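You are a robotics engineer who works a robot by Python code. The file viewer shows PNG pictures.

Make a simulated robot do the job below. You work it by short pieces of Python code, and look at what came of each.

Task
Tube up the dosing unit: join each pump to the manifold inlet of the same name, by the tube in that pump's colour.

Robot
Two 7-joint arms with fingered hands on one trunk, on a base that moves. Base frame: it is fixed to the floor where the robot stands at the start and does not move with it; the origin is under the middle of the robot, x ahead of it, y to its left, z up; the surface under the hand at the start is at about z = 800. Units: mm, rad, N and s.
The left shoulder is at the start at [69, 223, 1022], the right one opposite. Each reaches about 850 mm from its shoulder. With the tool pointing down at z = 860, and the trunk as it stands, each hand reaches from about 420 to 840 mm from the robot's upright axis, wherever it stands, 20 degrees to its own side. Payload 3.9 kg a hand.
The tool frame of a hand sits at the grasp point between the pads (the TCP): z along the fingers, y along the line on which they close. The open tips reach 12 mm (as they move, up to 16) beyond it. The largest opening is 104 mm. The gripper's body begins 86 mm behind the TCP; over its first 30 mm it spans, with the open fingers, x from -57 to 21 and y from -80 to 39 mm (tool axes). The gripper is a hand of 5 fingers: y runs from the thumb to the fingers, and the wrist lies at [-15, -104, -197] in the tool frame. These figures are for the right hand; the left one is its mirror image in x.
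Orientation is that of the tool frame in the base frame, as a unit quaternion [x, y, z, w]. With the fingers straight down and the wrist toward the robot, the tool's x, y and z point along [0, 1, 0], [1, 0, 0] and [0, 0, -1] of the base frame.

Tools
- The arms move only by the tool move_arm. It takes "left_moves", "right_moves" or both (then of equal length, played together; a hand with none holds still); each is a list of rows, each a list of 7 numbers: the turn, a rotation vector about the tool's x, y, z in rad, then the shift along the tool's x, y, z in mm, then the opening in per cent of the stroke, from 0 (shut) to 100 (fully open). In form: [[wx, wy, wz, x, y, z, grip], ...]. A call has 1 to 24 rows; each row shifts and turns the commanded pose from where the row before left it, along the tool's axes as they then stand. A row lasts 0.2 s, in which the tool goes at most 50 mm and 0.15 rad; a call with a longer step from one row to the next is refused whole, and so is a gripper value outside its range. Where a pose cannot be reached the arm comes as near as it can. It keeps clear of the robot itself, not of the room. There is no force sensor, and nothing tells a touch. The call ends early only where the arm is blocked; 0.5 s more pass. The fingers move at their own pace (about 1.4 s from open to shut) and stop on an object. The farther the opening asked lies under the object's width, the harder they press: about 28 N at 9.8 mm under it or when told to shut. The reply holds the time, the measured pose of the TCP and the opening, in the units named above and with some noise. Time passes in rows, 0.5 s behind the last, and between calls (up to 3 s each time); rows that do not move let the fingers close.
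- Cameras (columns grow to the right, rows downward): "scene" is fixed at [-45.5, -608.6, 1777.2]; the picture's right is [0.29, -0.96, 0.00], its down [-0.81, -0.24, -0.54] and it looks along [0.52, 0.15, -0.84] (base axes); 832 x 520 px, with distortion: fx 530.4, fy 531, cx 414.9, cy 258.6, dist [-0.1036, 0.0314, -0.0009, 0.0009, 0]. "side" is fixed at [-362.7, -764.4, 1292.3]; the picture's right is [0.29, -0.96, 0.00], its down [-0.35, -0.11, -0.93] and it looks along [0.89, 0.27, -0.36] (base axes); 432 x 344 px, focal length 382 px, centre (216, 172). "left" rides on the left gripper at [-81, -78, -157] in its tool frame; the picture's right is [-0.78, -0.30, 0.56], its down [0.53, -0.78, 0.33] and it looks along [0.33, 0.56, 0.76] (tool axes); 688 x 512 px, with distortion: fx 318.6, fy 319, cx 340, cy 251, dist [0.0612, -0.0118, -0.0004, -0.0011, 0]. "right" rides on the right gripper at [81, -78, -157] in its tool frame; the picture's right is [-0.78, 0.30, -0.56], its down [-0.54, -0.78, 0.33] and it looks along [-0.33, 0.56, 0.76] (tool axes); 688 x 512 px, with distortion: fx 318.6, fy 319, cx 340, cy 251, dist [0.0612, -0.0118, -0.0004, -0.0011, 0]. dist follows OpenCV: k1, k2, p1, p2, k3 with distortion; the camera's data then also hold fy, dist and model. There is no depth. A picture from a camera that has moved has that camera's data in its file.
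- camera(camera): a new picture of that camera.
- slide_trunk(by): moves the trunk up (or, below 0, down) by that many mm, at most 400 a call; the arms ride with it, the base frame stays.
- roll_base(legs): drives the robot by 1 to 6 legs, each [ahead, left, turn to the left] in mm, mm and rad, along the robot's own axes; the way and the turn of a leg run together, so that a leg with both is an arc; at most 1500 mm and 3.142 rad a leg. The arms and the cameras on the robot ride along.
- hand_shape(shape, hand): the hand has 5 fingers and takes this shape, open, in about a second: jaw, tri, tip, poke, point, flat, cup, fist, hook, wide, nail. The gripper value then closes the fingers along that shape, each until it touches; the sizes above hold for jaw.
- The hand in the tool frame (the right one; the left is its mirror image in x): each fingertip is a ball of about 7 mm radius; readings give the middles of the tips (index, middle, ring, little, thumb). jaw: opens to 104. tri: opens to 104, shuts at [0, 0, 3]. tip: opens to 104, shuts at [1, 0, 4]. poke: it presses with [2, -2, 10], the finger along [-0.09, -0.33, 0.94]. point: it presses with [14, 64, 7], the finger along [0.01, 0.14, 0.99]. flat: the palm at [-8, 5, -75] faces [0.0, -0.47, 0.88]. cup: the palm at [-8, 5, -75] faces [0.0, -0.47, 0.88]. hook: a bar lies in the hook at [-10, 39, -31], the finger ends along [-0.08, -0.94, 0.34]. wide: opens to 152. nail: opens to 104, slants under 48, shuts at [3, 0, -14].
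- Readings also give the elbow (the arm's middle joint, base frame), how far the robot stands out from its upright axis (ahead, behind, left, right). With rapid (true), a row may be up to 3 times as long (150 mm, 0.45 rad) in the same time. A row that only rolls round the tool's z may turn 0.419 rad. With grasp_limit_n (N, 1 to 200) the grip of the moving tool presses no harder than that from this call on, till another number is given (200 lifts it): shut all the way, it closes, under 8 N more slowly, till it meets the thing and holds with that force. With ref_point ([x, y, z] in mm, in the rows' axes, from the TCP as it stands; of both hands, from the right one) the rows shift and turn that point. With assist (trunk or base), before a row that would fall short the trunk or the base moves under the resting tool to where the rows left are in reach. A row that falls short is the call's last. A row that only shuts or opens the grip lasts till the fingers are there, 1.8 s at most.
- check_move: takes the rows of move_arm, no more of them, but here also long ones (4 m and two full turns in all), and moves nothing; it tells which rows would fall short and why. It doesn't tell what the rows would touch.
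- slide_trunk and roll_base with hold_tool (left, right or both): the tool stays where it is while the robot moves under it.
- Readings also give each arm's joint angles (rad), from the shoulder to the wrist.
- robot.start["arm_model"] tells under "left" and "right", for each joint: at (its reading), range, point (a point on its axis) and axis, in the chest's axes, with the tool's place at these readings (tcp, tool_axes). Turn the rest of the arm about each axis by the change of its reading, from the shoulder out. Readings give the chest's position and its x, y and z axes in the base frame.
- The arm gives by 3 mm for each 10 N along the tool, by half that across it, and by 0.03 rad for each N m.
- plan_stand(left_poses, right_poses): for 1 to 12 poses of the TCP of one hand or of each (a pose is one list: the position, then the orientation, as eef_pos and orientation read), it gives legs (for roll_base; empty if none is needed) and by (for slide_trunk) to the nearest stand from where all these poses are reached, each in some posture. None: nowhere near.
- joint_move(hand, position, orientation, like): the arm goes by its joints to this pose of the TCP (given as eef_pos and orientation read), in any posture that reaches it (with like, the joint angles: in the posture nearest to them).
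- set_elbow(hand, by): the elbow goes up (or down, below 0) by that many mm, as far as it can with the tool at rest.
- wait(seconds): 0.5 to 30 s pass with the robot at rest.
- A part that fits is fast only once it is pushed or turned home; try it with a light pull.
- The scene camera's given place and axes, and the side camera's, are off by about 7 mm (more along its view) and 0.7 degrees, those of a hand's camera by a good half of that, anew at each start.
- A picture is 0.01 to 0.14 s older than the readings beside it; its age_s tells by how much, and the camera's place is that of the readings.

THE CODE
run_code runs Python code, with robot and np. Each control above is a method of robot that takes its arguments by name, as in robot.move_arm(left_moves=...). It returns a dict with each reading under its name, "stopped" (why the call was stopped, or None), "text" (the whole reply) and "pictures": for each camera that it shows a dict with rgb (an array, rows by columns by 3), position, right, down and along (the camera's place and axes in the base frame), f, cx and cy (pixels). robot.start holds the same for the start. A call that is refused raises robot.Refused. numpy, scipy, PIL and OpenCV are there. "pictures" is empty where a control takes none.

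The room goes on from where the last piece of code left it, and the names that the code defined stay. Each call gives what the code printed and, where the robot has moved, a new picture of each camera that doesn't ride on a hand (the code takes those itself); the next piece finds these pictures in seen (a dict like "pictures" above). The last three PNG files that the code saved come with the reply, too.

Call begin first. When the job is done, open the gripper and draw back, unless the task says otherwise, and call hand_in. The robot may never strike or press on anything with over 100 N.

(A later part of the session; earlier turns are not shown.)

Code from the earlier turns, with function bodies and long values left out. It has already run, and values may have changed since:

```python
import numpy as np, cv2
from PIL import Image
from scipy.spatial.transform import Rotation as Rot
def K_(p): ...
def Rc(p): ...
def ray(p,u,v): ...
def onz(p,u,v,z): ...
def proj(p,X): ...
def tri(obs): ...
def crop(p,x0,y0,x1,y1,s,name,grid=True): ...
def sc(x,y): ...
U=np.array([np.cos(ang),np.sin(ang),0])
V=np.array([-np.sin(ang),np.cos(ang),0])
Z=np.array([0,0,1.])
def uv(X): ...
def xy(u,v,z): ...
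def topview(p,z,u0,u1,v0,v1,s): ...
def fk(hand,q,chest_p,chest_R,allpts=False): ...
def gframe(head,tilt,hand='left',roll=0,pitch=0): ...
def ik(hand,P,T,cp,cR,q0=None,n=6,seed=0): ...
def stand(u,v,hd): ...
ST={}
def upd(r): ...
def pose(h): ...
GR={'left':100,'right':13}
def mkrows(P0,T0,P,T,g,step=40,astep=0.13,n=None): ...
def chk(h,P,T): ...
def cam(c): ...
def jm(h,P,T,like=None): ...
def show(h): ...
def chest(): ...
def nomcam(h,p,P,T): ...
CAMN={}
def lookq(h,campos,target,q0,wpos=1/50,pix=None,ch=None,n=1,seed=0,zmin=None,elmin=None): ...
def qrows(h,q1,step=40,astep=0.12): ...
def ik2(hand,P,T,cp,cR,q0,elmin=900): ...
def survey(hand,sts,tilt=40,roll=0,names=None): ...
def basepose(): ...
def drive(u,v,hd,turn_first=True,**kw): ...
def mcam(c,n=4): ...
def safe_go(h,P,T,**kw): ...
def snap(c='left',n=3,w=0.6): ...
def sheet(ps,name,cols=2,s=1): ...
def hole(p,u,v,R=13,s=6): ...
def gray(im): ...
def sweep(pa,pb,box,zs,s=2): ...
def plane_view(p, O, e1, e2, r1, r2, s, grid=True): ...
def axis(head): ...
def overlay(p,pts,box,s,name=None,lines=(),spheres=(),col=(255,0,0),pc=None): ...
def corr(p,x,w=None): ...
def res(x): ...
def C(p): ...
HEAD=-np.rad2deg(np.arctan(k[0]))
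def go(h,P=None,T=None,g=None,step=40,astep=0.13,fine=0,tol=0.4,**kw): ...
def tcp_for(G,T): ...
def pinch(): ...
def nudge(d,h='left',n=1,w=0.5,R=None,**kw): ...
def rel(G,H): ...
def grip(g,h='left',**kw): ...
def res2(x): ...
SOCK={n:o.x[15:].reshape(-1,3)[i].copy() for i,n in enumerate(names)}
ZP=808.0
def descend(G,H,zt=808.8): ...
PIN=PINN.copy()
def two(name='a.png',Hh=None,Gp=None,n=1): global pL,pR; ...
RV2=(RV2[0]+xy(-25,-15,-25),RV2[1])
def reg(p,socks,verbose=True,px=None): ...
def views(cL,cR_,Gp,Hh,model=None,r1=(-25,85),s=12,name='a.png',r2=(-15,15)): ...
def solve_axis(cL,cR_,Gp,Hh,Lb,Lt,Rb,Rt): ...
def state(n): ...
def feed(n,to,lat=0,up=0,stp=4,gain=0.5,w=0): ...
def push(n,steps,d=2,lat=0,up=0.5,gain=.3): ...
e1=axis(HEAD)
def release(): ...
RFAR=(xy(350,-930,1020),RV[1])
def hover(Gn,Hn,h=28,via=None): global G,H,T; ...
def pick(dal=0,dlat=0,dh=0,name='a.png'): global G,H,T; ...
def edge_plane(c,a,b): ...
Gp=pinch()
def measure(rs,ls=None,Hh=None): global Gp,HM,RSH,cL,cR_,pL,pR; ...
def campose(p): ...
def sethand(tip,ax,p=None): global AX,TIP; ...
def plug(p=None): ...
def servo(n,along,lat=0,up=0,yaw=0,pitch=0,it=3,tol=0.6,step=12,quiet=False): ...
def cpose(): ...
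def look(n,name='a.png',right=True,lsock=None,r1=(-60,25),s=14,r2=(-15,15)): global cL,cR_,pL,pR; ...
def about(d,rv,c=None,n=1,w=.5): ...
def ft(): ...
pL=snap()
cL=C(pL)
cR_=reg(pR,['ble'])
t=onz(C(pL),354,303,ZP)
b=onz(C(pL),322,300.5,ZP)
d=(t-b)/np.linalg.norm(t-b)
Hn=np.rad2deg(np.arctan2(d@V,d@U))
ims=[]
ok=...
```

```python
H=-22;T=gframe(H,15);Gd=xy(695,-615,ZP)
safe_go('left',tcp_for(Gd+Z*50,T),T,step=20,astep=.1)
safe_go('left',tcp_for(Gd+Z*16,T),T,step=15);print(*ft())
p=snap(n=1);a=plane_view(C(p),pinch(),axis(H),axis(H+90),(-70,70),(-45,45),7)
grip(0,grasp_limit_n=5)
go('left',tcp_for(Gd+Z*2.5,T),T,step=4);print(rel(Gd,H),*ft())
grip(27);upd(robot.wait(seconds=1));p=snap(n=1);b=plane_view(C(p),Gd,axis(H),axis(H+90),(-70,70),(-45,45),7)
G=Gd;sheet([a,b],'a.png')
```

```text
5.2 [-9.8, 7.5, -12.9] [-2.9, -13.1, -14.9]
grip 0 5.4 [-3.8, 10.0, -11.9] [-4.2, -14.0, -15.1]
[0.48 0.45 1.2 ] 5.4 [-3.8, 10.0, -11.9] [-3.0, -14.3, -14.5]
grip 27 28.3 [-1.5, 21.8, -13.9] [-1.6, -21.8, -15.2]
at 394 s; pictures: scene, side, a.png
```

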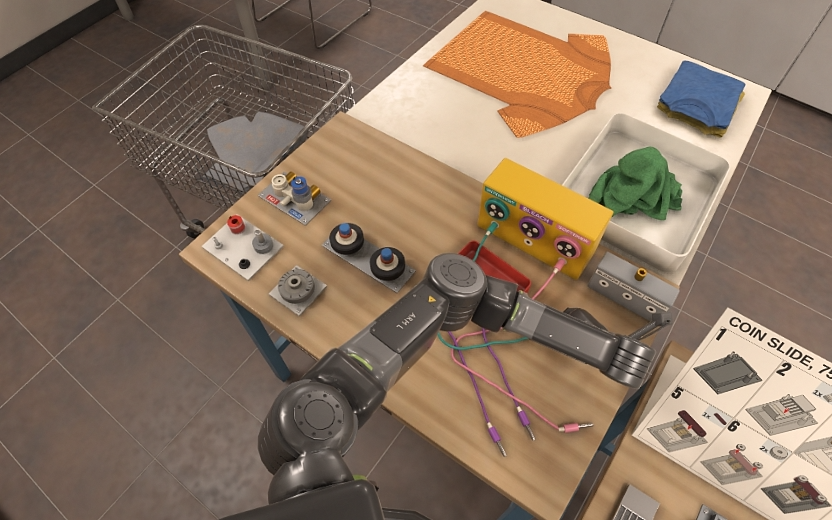

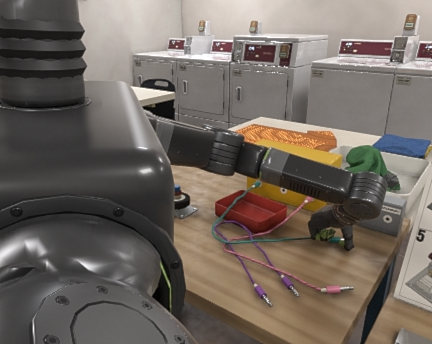

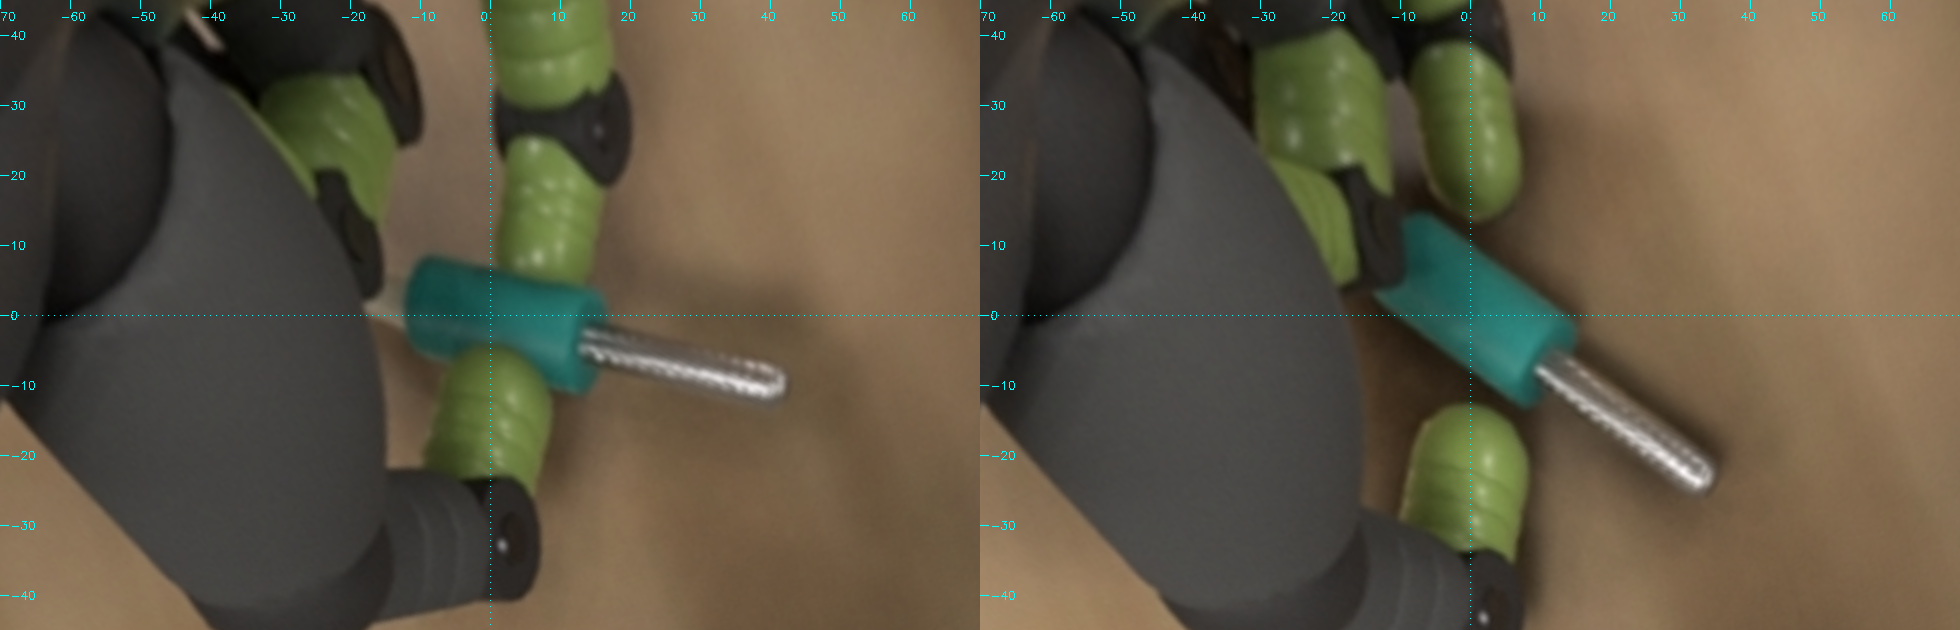

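```python
nudge(Z*28,n=3)
t=Gd+34.5*axis(H)-24*axis(H+90);Hn=H-36.5
TILT=21
hover(t-44.5*axis(Hn),Hn)
```

```text
left uvz [ 695.11 -614.19  821.2 ] q [1.178, 0.972, -1.449, 1.752, 0.541, -1.419, 2.269] elbow [ 508.88 -304.33 1068.5 ] w 28.3
[-0.35 -0.65 27.35]
at 398 s; pictures: scene, side, a.png
```

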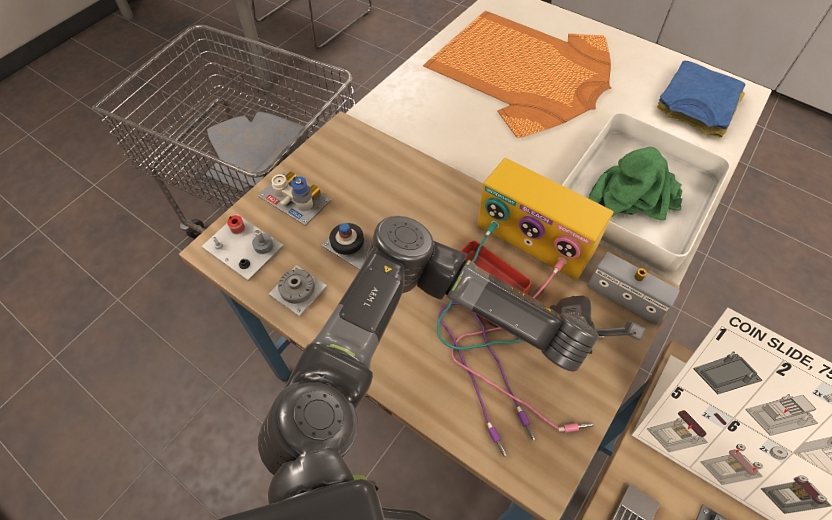

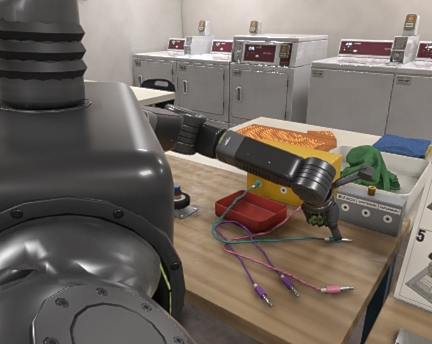

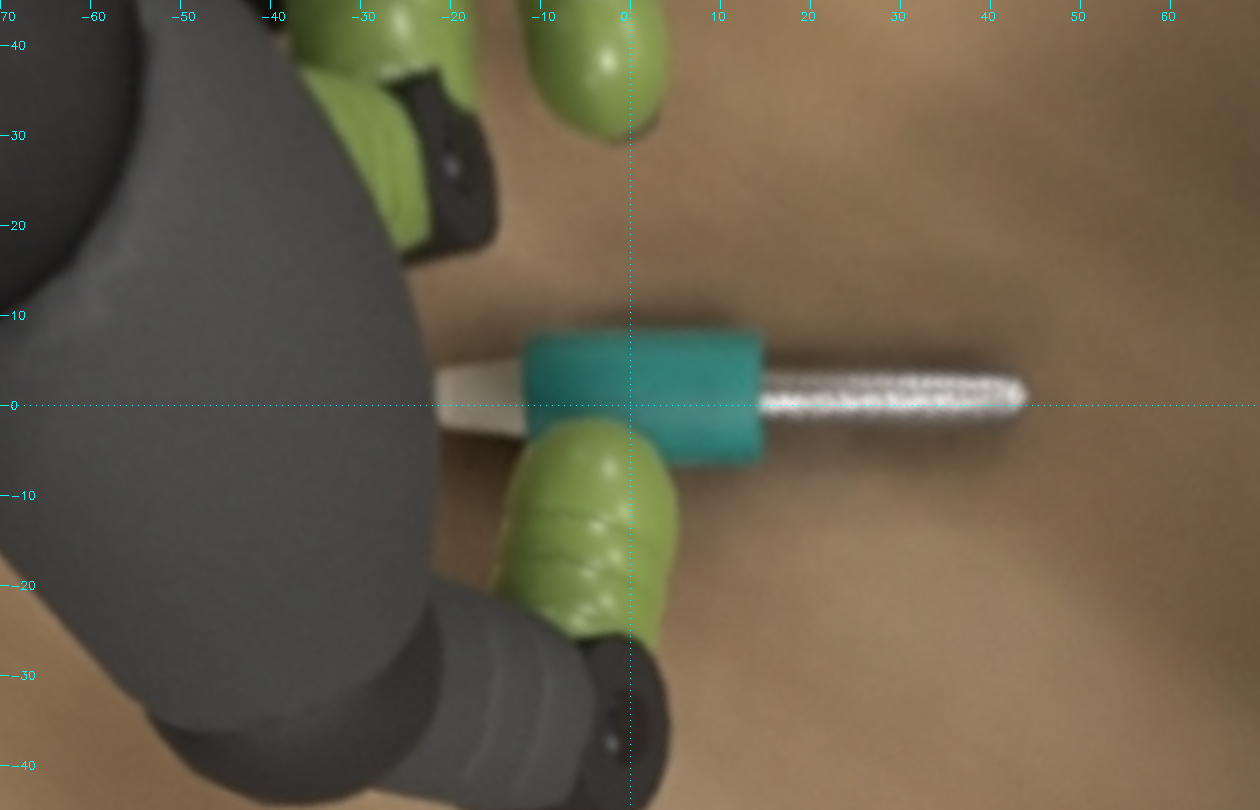

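```python
def pick(dal=0,dlat=0,dh=0,name='a.png',F=16):
    global G,H,T
    G=G+dal*axis(H)+dlat*axis(H+90);H=H+dh;T=gframe(H,TILT)
    def crel():
        P,T_=cpose();d=P+T_@PIN-G;return np.array([d@axis(H),d@axis(H+90),d[2]])
    P0,T0=cpose();upd(robot.move_arm(left_moves=mkrows(P0,T0,tcp_for(G+Z*5,T),T,GR['left'],step=8)));upd(robot.wait(seconds=.5));d=crel();print(d)
    nudge(-Z*(d[2]+2.6)-.6*d[0]*axis(H)-.6*d[1]*axis(H+90),n=3,w=0);print(crel(),*ft())
    grip(0,grasp_limit_n=5);upd(robot.wait(seconds=.7));print(crel(),*ft())
    f=lambda:plane_view(C(snap(w=0,n=1)),pinch(),axis(H),axis(H+90),(-50,70),(-35,35),7)
    ims=[f()]
    nudge(Z*16,n=2);print(crel(),*ft());ims.append(f())
    if ST['left_grip_width']>6:
        grip(0,grasp_limit_n=F);ims.append(f());upd(robot.wait(seconds=2));ims.append(f());print(*ft())
    sheet(ims,name)
pick(-1.3,0.9,0.3)
```

```text
[ 0.08 -1.44  4.55]
[-0.84  1.12 -0.24] 28.7 [-1.9, 21.4, -14.0] [-3.5, -22.4, -14.5]
grip 0 10.3 [-4.4, 11.1, -14.2] [-3.1, -14.5, -14.9]
[-0.84  1.12 -0.49] 8.7 [-4.3, 10.0, -14.0] [-3.8, -14.5, -14.4]
[ 0.45  0.55 13.68] 7.8 [-3.3, 11.7, -12.9] [-3.8, -14.5, -14.4]
grip 0 7.9 [-3.2, 9.9, -14.5] [-2.6, -14.1, -14.6]
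7.8 [-3.2, 9.9, -14.5] [-2.6, -14.1, -14.6]
at 407 s; pictures: scene, side, a.png
```

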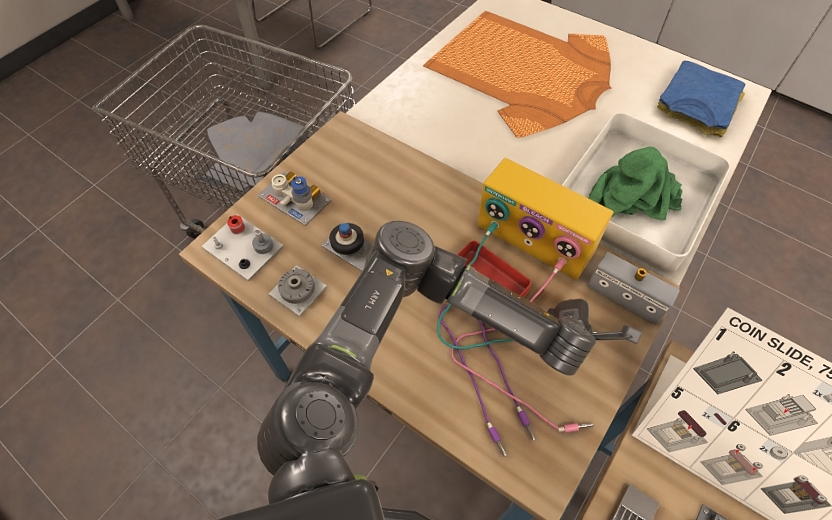

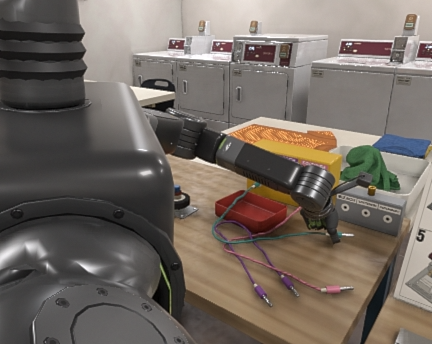

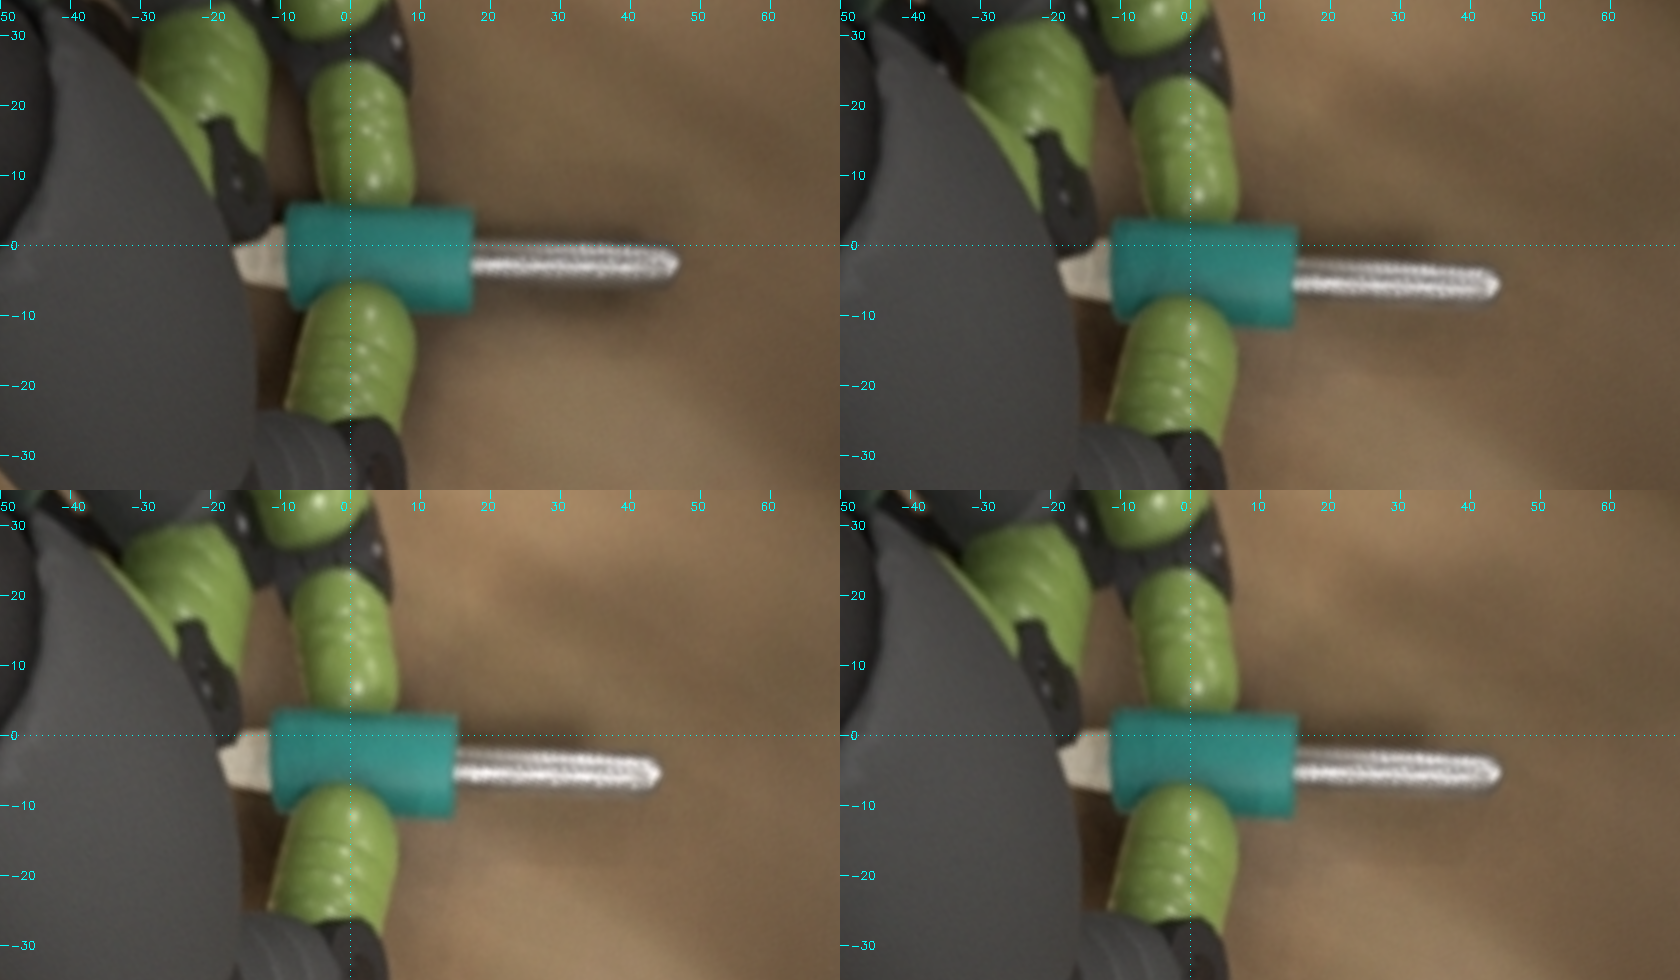

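```python
import inspect
print(TILT, HEAD, TIP, AX)
show('left'); show('right')
```

```text
21 -1.2292351615777788 [-43.13  -3.12   0.84] [-0.97 -0.04  0.26]
left uvz [ 697.83 -612.55  807.5 ] q [1.14, 0.958, -1.442, 1.728, 0.501, -1.401, 2.29] elbow [ 506.95 -304.87 1060.7 ] w 7.8
right uvz [ 347.98 -932.64 1016.9 ] q [1.075, 0.789, -1.049, 1.339, 2.508, -1.328, 1.045] elbow [  -39.19 -1049.63  1033.2 ] w 12.5
at 407 s; pictures: none, as the robot has not moved
```

```python
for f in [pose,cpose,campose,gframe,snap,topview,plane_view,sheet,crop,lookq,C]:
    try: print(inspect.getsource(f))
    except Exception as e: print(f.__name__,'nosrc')
p=snap(w=0,n=1); ps=snap('scene',w=0,n=1)
Image.fromarray(p['rgb']).save('a.png')
Image.fromarray(topview(C(ps),808,380,900,-780,-250,1.8)).save('b.png')
print(H,uv(pinch()),ft())
```

```text
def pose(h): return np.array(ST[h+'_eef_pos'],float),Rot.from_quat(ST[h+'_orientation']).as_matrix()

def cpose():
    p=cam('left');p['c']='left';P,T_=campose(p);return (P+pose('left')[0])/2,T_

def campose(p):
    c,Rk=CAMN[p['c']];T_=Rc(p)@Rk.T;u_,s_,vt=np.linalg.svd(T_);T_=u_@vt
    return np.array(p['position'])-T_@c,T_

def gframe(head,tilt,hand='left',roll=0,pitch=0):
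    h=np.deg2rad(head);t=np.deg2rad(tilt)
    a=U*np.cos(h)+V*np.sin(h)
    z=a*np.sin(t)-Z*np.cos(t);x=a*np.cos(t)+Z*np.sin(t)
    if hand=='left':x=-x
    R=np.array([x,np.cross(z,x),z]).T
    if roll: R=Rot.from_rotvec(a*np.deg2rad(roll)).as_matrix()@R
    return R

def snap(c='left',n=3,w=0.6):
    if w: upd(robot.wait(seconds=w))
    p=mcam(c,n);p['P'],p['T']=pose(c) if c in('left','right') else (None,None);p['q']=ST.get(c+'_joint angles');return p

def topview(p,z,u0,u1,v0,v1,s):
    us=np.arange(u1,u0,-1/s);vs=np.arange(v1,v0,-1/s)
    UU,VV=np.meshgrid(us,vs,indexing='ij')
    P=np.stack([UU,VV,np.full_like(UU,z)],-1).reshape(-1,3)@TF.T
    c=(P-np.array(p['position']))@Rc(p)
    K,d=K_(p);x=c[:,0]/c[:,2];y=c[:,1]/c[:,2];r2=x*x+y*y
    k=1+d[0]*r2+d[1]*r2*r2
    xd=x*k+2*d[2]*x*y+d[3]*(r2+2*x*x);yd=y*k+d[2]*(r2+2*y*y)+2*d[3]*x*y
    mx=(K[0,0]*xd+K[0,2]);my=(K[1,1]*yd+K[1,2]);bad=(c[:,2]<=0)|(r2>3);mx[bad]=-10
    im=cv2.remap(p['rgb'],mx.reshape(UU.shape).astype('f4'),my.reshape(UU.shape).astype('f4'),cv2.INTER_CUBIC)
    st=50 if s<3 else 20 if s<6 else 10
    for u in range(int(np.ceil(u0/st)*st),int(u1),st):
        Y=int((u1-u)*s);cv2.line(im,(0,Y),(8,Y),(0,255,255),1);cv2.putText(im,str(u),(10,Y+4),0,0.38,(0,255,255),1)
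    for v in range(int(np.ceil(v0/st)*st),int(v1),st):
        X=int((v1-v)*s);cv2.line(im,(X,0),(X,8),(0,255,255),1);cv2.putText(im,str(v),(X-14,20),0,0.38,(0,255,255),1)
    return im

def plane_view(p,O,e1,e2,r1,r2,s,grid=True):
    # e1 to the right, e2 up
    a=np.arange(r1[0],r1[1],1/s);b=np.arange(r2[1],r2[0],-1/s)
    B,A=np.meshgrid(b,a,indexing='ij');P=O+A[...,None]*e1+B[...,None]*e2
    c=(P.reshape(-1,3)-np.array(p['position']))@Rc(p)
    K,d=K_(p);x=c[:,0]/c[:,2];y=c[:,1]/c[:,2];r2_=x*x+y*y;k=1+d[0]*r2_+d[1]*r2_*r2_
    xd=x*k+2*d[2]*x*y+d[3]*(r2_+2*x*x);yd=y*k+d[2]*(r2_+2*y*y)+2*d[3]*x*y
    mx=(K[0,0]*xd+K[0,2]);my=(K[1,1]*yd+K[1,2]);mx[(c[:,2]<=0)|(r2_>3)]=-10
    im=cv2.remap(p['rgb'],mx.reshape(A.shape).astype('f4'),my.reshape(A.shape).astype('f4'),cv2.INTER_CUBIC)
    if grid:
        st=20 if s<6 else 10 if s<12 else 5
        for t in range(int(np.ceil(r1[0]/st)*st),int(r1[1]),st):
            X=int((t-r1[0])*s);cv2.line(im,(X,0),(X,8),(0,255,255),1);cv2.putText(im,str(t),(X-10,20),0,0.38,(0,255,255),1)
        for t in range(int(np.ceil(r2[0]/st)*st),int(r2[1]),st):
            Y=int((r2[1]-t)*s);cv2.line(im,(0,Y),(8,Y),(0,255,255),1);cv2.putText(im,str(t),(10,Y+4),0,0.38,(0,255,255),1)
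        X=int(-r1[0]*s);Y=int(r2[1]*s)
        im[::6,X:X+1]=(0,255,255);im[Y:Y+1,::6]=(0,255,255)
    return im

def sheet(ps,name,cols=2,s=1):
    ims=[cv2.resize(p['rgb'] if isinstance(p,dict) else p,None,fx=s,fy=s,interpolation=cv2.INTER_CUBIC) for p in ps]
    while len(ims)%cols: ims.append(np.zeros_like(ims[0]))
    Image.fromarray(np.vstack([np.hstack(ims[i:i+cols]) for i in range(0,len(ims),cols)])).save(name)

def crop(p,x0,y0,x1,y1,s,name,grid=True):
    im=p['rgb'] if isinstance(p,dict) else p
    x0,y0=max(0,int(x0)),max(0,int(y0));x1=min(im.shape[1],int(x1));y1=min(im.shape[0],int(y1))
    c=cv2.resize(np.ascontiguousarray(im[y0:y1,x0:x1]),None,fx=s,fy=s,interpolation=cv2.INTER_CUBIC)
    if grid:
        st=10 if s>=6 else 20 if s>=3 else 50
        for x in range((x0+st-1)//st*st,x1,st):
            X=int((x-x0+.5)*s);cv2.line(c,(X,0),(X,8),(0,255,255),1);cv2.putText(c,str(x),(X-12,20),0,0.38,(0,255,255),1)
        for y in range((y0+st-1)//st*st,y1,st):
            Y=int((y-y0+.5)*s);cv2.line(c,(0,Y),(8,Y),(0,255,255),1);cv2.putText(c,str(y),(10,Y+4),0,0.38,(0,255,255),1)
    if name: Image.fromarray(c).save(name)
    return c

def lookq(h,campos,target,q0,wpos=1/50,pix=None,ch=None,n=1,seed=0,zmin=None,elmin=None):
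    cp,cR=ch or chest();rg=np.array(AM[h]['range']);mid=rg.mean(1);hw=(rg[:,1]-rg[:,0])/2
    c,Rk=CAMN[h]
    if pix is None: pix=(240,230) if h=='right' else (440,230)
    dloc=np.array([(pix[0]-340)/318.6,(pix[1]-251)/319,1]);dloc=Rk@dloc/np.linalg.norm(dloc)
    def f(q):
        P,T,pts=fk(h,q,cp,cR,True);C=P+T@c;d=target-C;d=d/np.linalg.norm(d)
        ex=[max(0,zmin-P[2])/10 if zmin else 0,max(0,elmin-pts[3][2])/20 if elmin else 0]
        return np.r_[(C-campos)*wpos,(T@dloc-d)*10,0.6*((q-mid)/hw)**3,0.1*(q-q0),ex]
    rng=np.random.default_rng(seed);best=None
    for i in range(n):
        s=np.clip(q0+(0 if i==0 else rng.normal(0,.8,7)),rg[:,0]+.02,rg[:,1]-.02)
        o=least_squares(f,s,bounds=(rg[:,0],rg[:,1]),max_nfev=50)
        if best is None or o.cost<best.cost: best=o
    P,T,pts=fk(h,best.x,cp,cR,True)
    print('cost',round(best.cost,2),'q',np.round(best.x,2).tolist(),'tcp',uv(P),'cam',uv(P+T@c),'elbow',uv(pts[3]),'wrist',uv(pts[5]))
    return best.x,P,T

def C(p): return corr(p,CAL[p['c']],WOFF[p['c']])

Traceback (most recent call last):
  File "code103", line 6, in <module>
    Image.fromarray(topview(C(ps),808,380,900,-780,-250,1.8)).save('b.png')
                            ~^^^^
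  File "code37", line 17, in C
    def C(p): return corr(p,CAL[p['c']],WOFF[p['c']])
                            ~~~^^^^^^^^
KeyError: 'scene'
at 407 s; pictures: a.png
```

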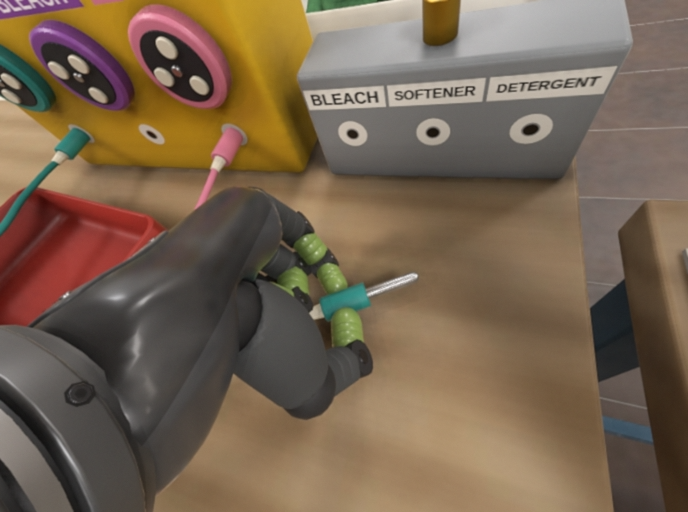

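```python
print(H,uv(pinch()))
nudge(Z*25,n=2,w=0)
H=-25;T=gframe(H,21);G=xy(715,-628,862)
safe_go('left',tcp_for(G,T),T,step=15,astep=.07)
show('left');print(ft())
safe_go('right',xy(440,-720,960),RV2[1])
safe_go('right',RV2[0]-30*U,RV2[1],step=25)
show('right')
measure(['m1'],ls=['m1','m2','m3'])
```

```text
-58.2 [ 696.55 -610.62  821.63]
left uvz [ 715.97 -629.7   847.5 ] q [1.239, 0.695, -1.358, 1.433, 0.639, -1.833, 2.581] elbow [ 521.25 -394.43 1058.  ] w 7.8
(7.8, [-3.2, 9.9, -14.5], [-2.6, -13.2, -15.5])
right uvz [ 502.48 -689.34  937.9 ] q [0.974, 0.239, -1.279, 1.257, 2.471, -0.805, 1.372] elbow [  98.78 -951.46  962.5 ] w 12.5
left m1 px err [-1.3  0.8] shift [ 0.91 -0.41  0.3 ] area 40.8
left m2 px err [-1.36  0.65] shift [ 0.7  -0.4   0.29] area 63.0
left m3 px err [-0.7   1.28] shift [0.65 0.14 0.38] area 104.0
right m1 px err [9.13 5.76] shift [ 6.28 -5.27  3.18] area 105.1
at 414 s; pictures: scene, side, a.png, b.png
```

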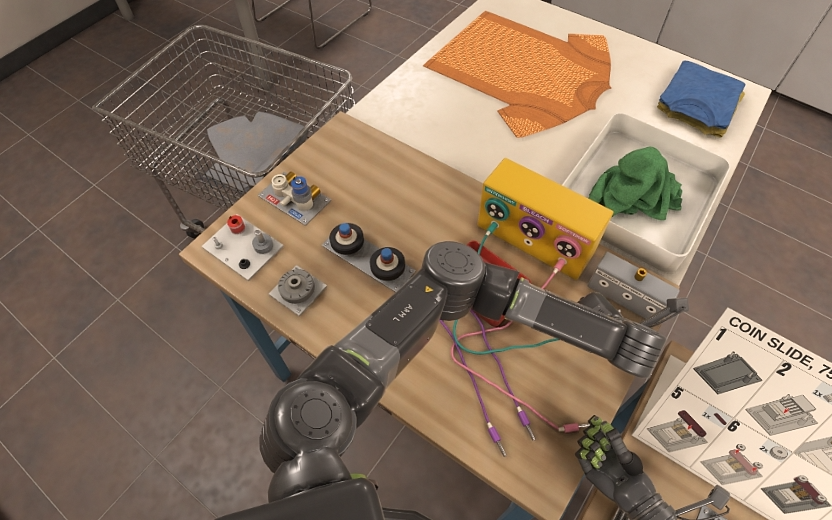

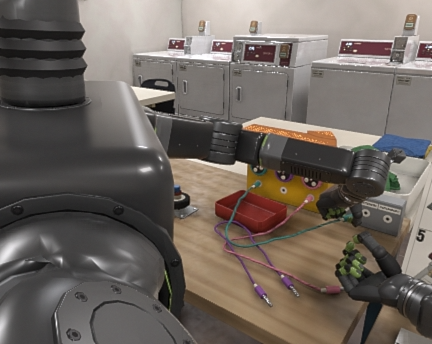

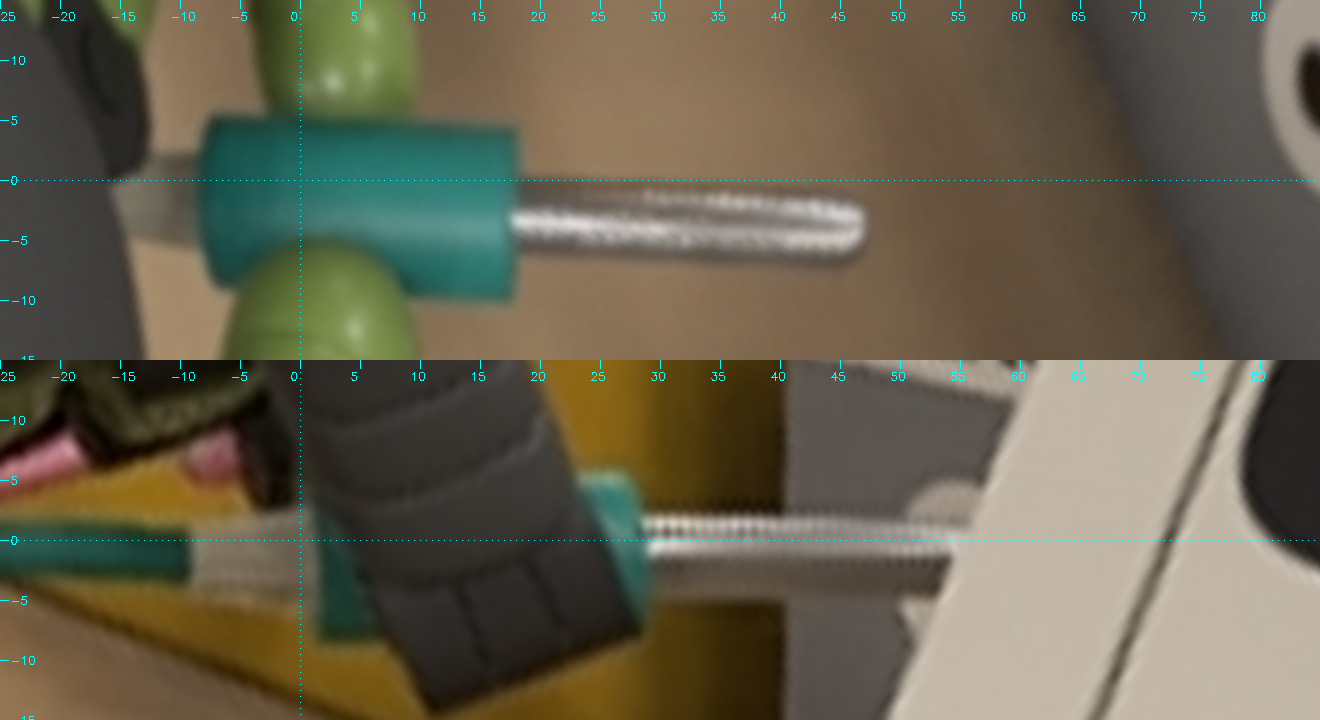

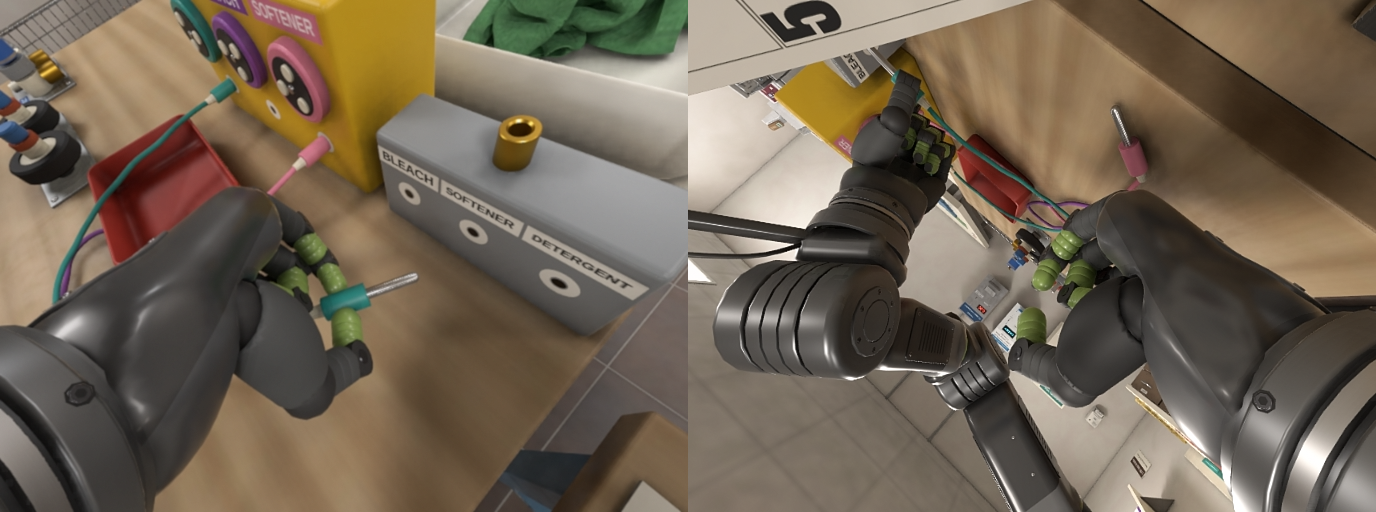

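```python
H=-25;T=gframe(H,21);G=xy(700,-590,880)
safe_go('left',tcp_for(G,T),T,step=15,astep=.07)
safe_go('right',RV2[0]-50*U+30*V-15*Z,RV2[1],step=25)
show('left');show('right')
pL=snap(w=.5,n=2);pR=snap('right',w=0,n=3)
print(uv(C(pR)['position']),[proj(C(pR),SOCK[n]) for n in ('m1','m2','m3')])
Image.fromarray(np.hstack([pL['rgb'],pR['rgb']])).save('b.png')
crop(pR,120,0,320,150,6,'a.png')
```

```text
left uvz [ 703.37 -589.62  865.1 ] q [1.222, 0.82, -1.328, 1.609, 0.658, -1.887, 2.595] elbow [ 519.35 -354.18 1068.4 ] w 7.8
right uvz [ 483.74 -662.16  922.4 ] q [0.918, 0.25, -1.3, 1.339, 2.438, -0.74, 1.375] elbow [  85.31 -948.36  948.4 ] w 12.5
[ 482.79 -863.62  920.12] [array([135.41,  16.65]), array([ 91.26, -44.63]), array([  25.16, -135.07])]
at 417 s; pictures: scene, side, b.png, a.png
```

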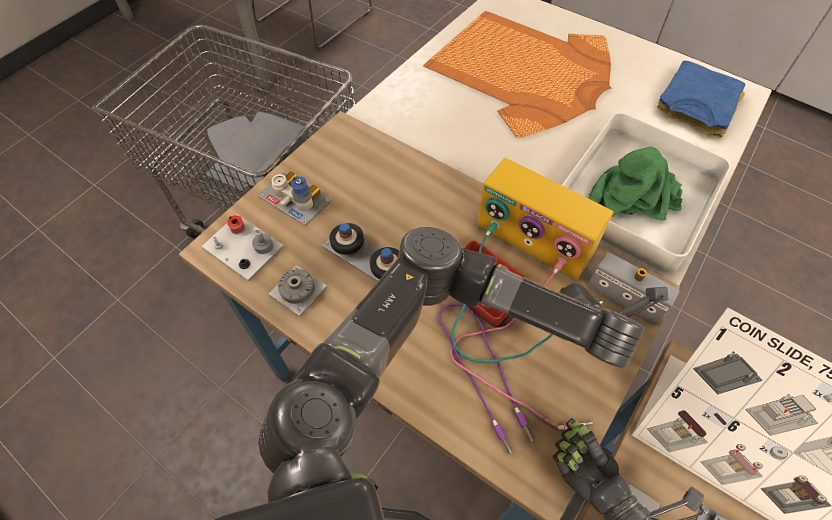

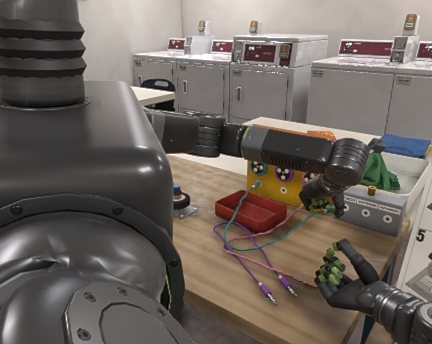

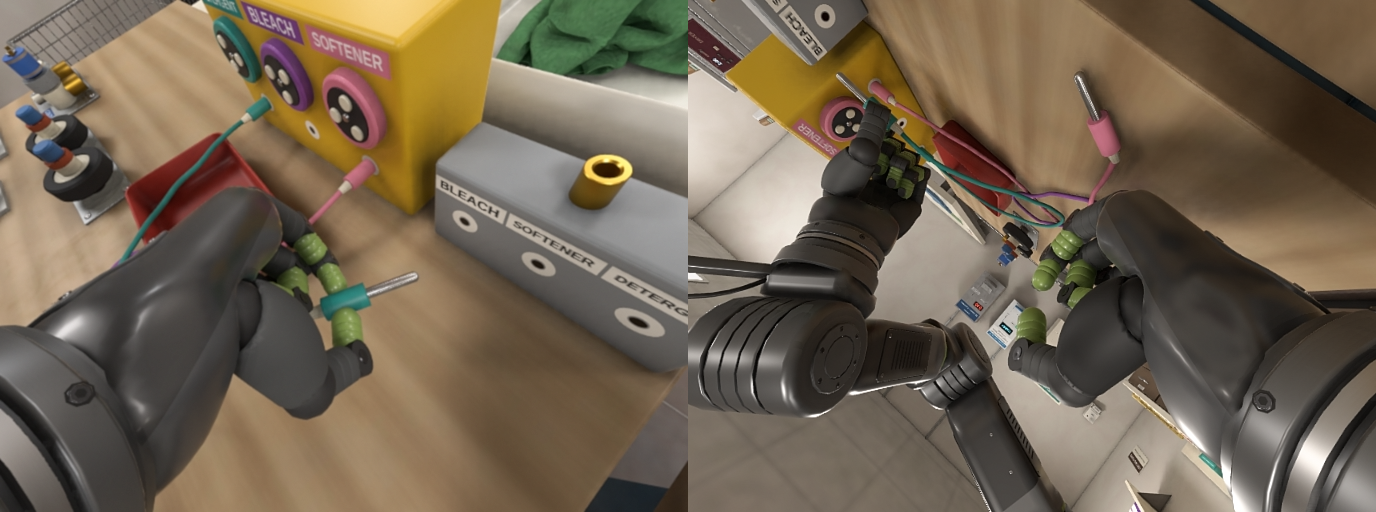

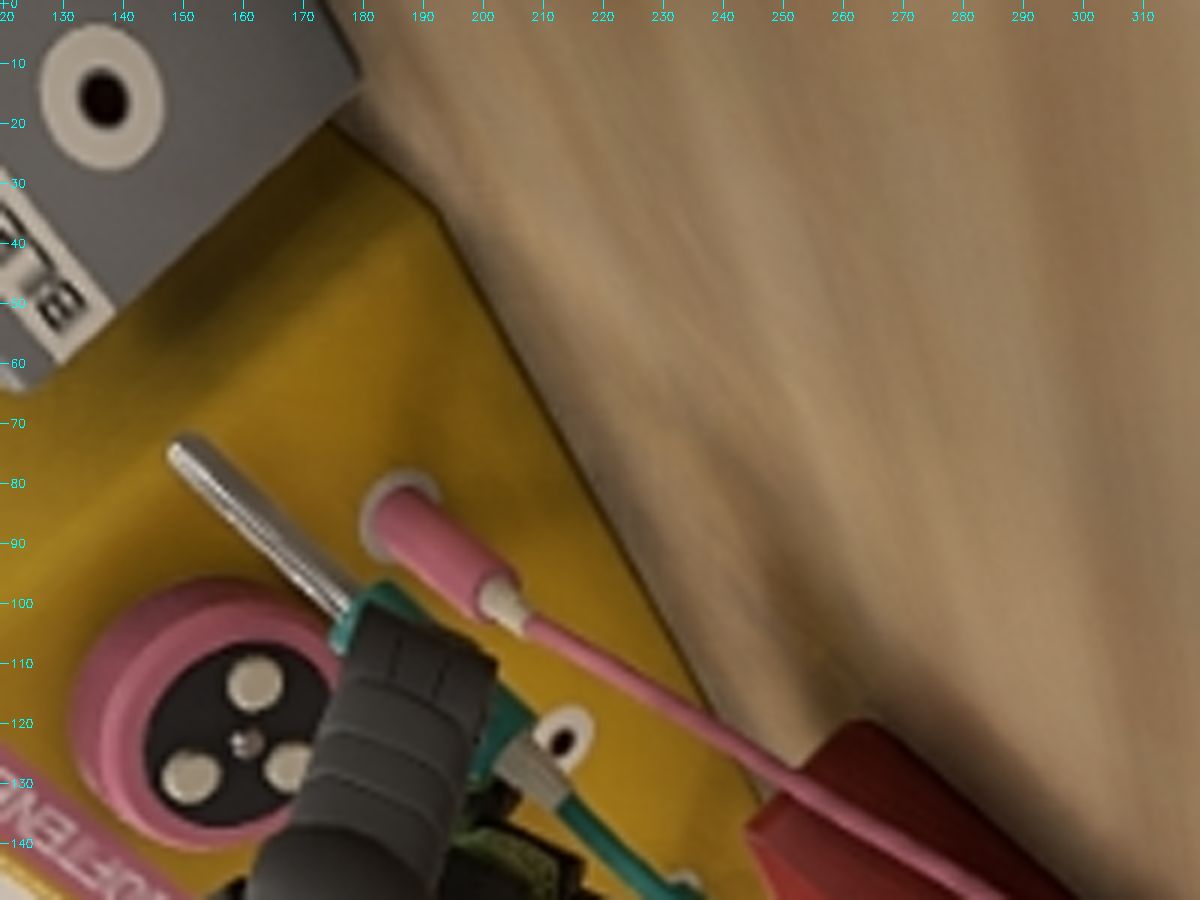

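```python
measure(['m1','ble'],ls=['m1','m2','m3'])
```

```text
left m1 px err [ 0.94 -0.11] shift [-0.38  0.48 -0.06] area 47.3
left m2 px err [ 0.82 -0.3 ] shift [-0.32  0.25 -0.18] area 73.9
left m3 px err [1.25 0.19] shift [-0.14  0.39 -0.16] area 125.8
right m1 px err [ 1.4  -0.53] shift [ 0.39 -0.08  1.32] area 61.2
right ble px err [ 0.59 -0.29] shift [ 0.27 -0.02  0.96] area 14.1
at 417 s; pictures: scene, side, a.png, b.png
```

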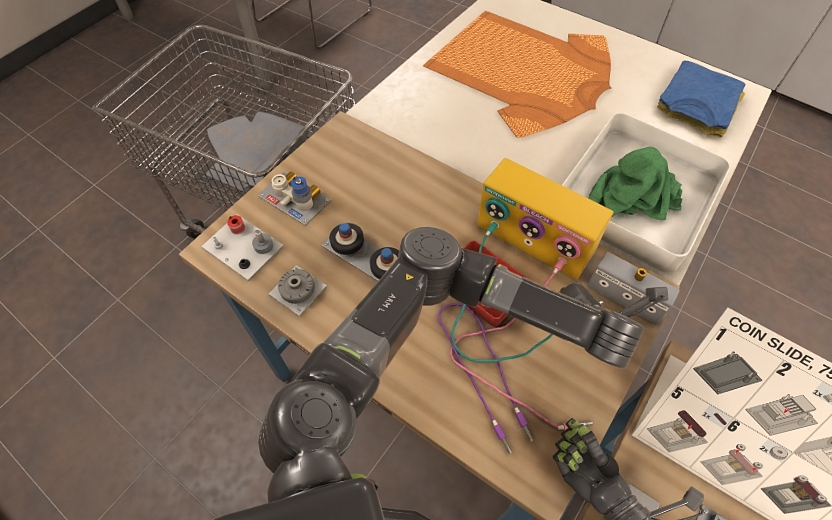

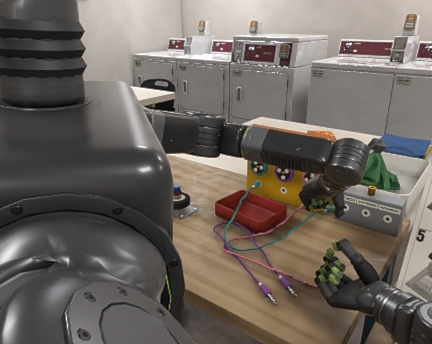

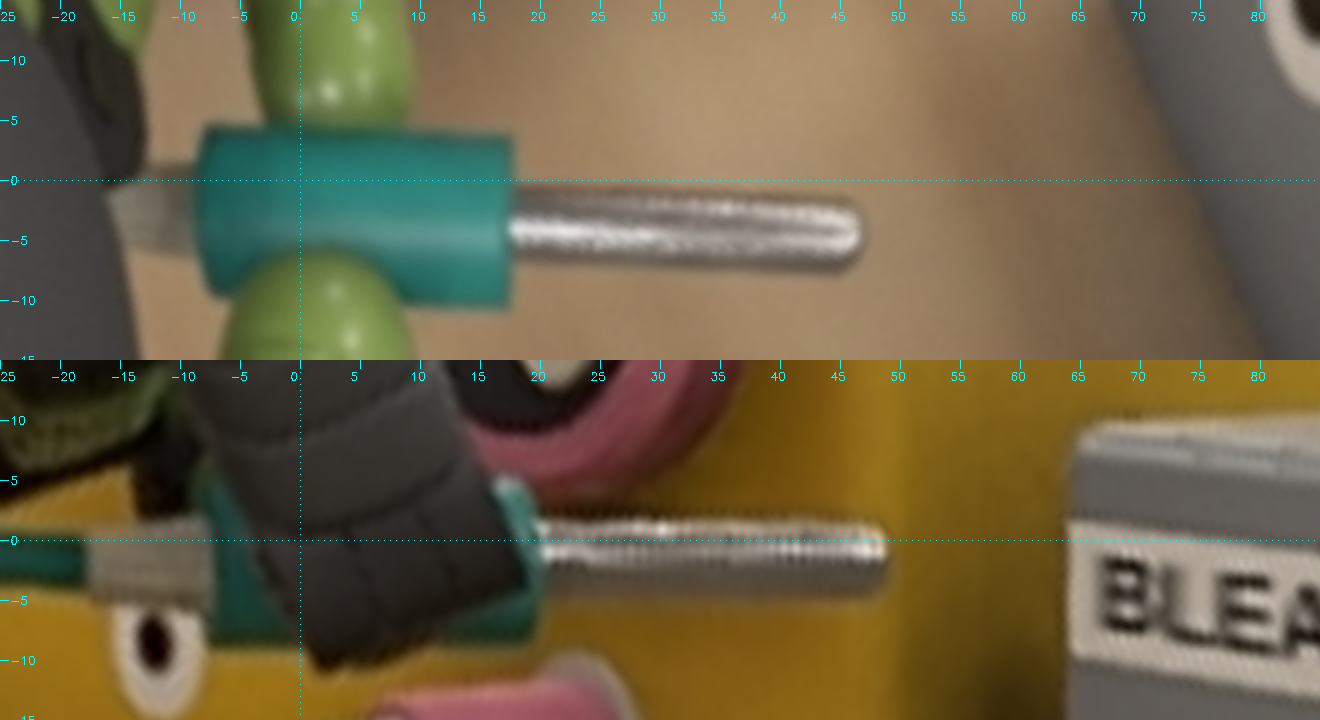

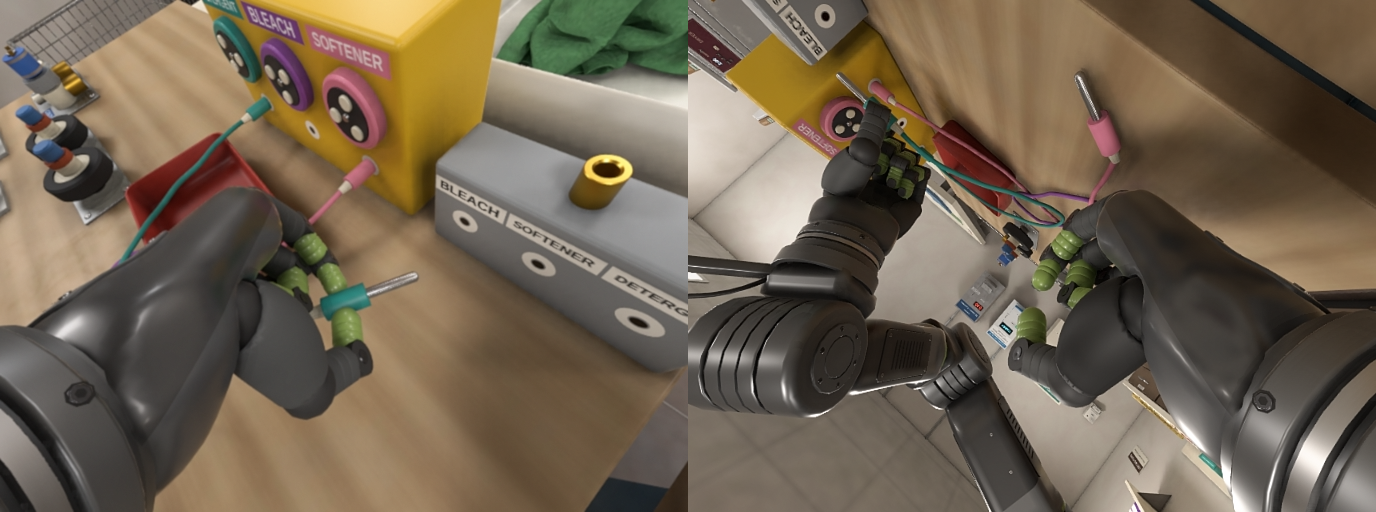

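```python
t,ax=solve_axis(cL,cR_,Gp,HM,(-6,-2.65),(47.0,-4.6),(-10,-1.85),(49,-1.5));sethand(t,ax)
print(uv(t),uv(ax))
# correction for the registration shift of the left camera
P_,T_=campose(pL);sh=np.array(cL['position'])-np.array(C(pL)['position']);print('shift',uv(sh));TIP=TIP-T_.T@sh;print(TIP)
def plugpose(tip,head,pitch,roll,tilt=None):
    T0=gframe(head,TILT if tilt is None else tilt,roll=roll)
    ad=axis(head)*np.cos(np.deg2rad(pitch))+Z*np.sin(np.deg2rad(pitch))
    w=np.cross(T0@AX,ad);T1=Rot.from_rotvec(w/np.linalg.norm(w)*np.arcsin(np.linalg.norm(w))).as_matrix()@T0
    return tip-T1@TIP,T1
WR=np.array([15,-104,-197.])
for roll in (-25,-30,-35):
  for al in (-25,29):
    P1,T1=plugpose(SOCK['m3']+al*e1,HEAD,0,roll)
    print(roll,al,'wrist',uv(P1+T1@WR),'cam',uv(P1+T1@CAMN['left'][0]), chk('left',P1,T1)['text'][:120].replace('\n',' '))
q0=np.array(ST['right_joint angles'])
for cp_ in [(520,-800,900),(480,-790,900),(540,-790,880)]:
    lookq('right',xy(*cp_),SOCK['m3']-20*e1,q0,zmin=880)
```

```text
TIP [-45.06  -3.24   2.47] AX [-0.937, -0.037, 0.348]
[ 742.36 -612.51  878.29] [ 0.89 -0.46  0.01]
shift [-0.28  0.37 -0.13]
[-45.5   -3.46   2.49]
-25 -25 wrist [ 656.72 -723.6  1037.37] cam [ 760.64 -700.76 1020.48] every row is in reach left fingertips at the last pose, as now bent (base frame): [[479.0, -887.0, 839.0], [456.0, -874.
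-25 29 wrist [ 710.7  -724.76 1037.37] cam [ 814.63 -701.92 1020.48] every row is in reach left fingertips at the last pose, as now bent (base frame): [[530.0, -905.0, 839.0], [507.0, -892.
-30 -25 wrist [ 657.08 -706.52 1038.82] cam [ 760.97 -685.25 1019.81] every row is in reach left fingertips at the last pose, as now bent (base frame): [[479.0, -888.0, 838.0], [457.0, -871.
-30 29 wrist [ 711.07 -707.68 1038.82] cam [ 814.96 -686.41 1019.81] every row is in reach left fingertips at the last pose, as now bent (base frame): [[530.0, -905.0, 838.0], [508.0, -889.
-35 -25 wrist [ 657.45 -689.39 1038.78] cam [ 761.3  -669.86 1017.8 ] every row is in reach left fingertips at the last pose, as now bent (base frame): [[479.0, -888.0, 837.0], [458.0, -869.
-35 29 wrist [ 711.44 -690.54 1038.78] cam [ 815.29 -671.02 1017.8 ] every row is in reach left fingertips at the last pose, as now bent (base frame): [[529.0, -906.0, 837.0], [509.0, -887.
cost 0.25 q [1.24, -0.14, -1.85, 1.03, 2.65, 0.26, 2.02] tcp [ 660.25 -673.97  879.76] cam [ 519.19 -806.61  892.34] elbow [ 206.14 -873.99 1028.64] wrist [ 446.45 -730.7   912.36]
cost 0.24 q [1.15, -0.07, -1.75, 1.23, 2.79, 0.46, 1.68] tcp [ 629.51 -672.93  879.75] cam [ 477.82 -793.09  893.9 ] elbow [ 183.88 -888.39 1001.07] wrist [ 410.94 -710.73  907.87]
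cost 0.22 q [1.11, -0.23, -1.64, 0.84, 2.4, 0.13, 2.16] tcp [ 684.08 -667.03  879.79] cam [ 539.52 -796.27  872.68] elbow [ 204.9  -838.12  997.24] wrist [ 468.72 -722.21  903.6 ]
at 417 s; pictures: scene, side
```

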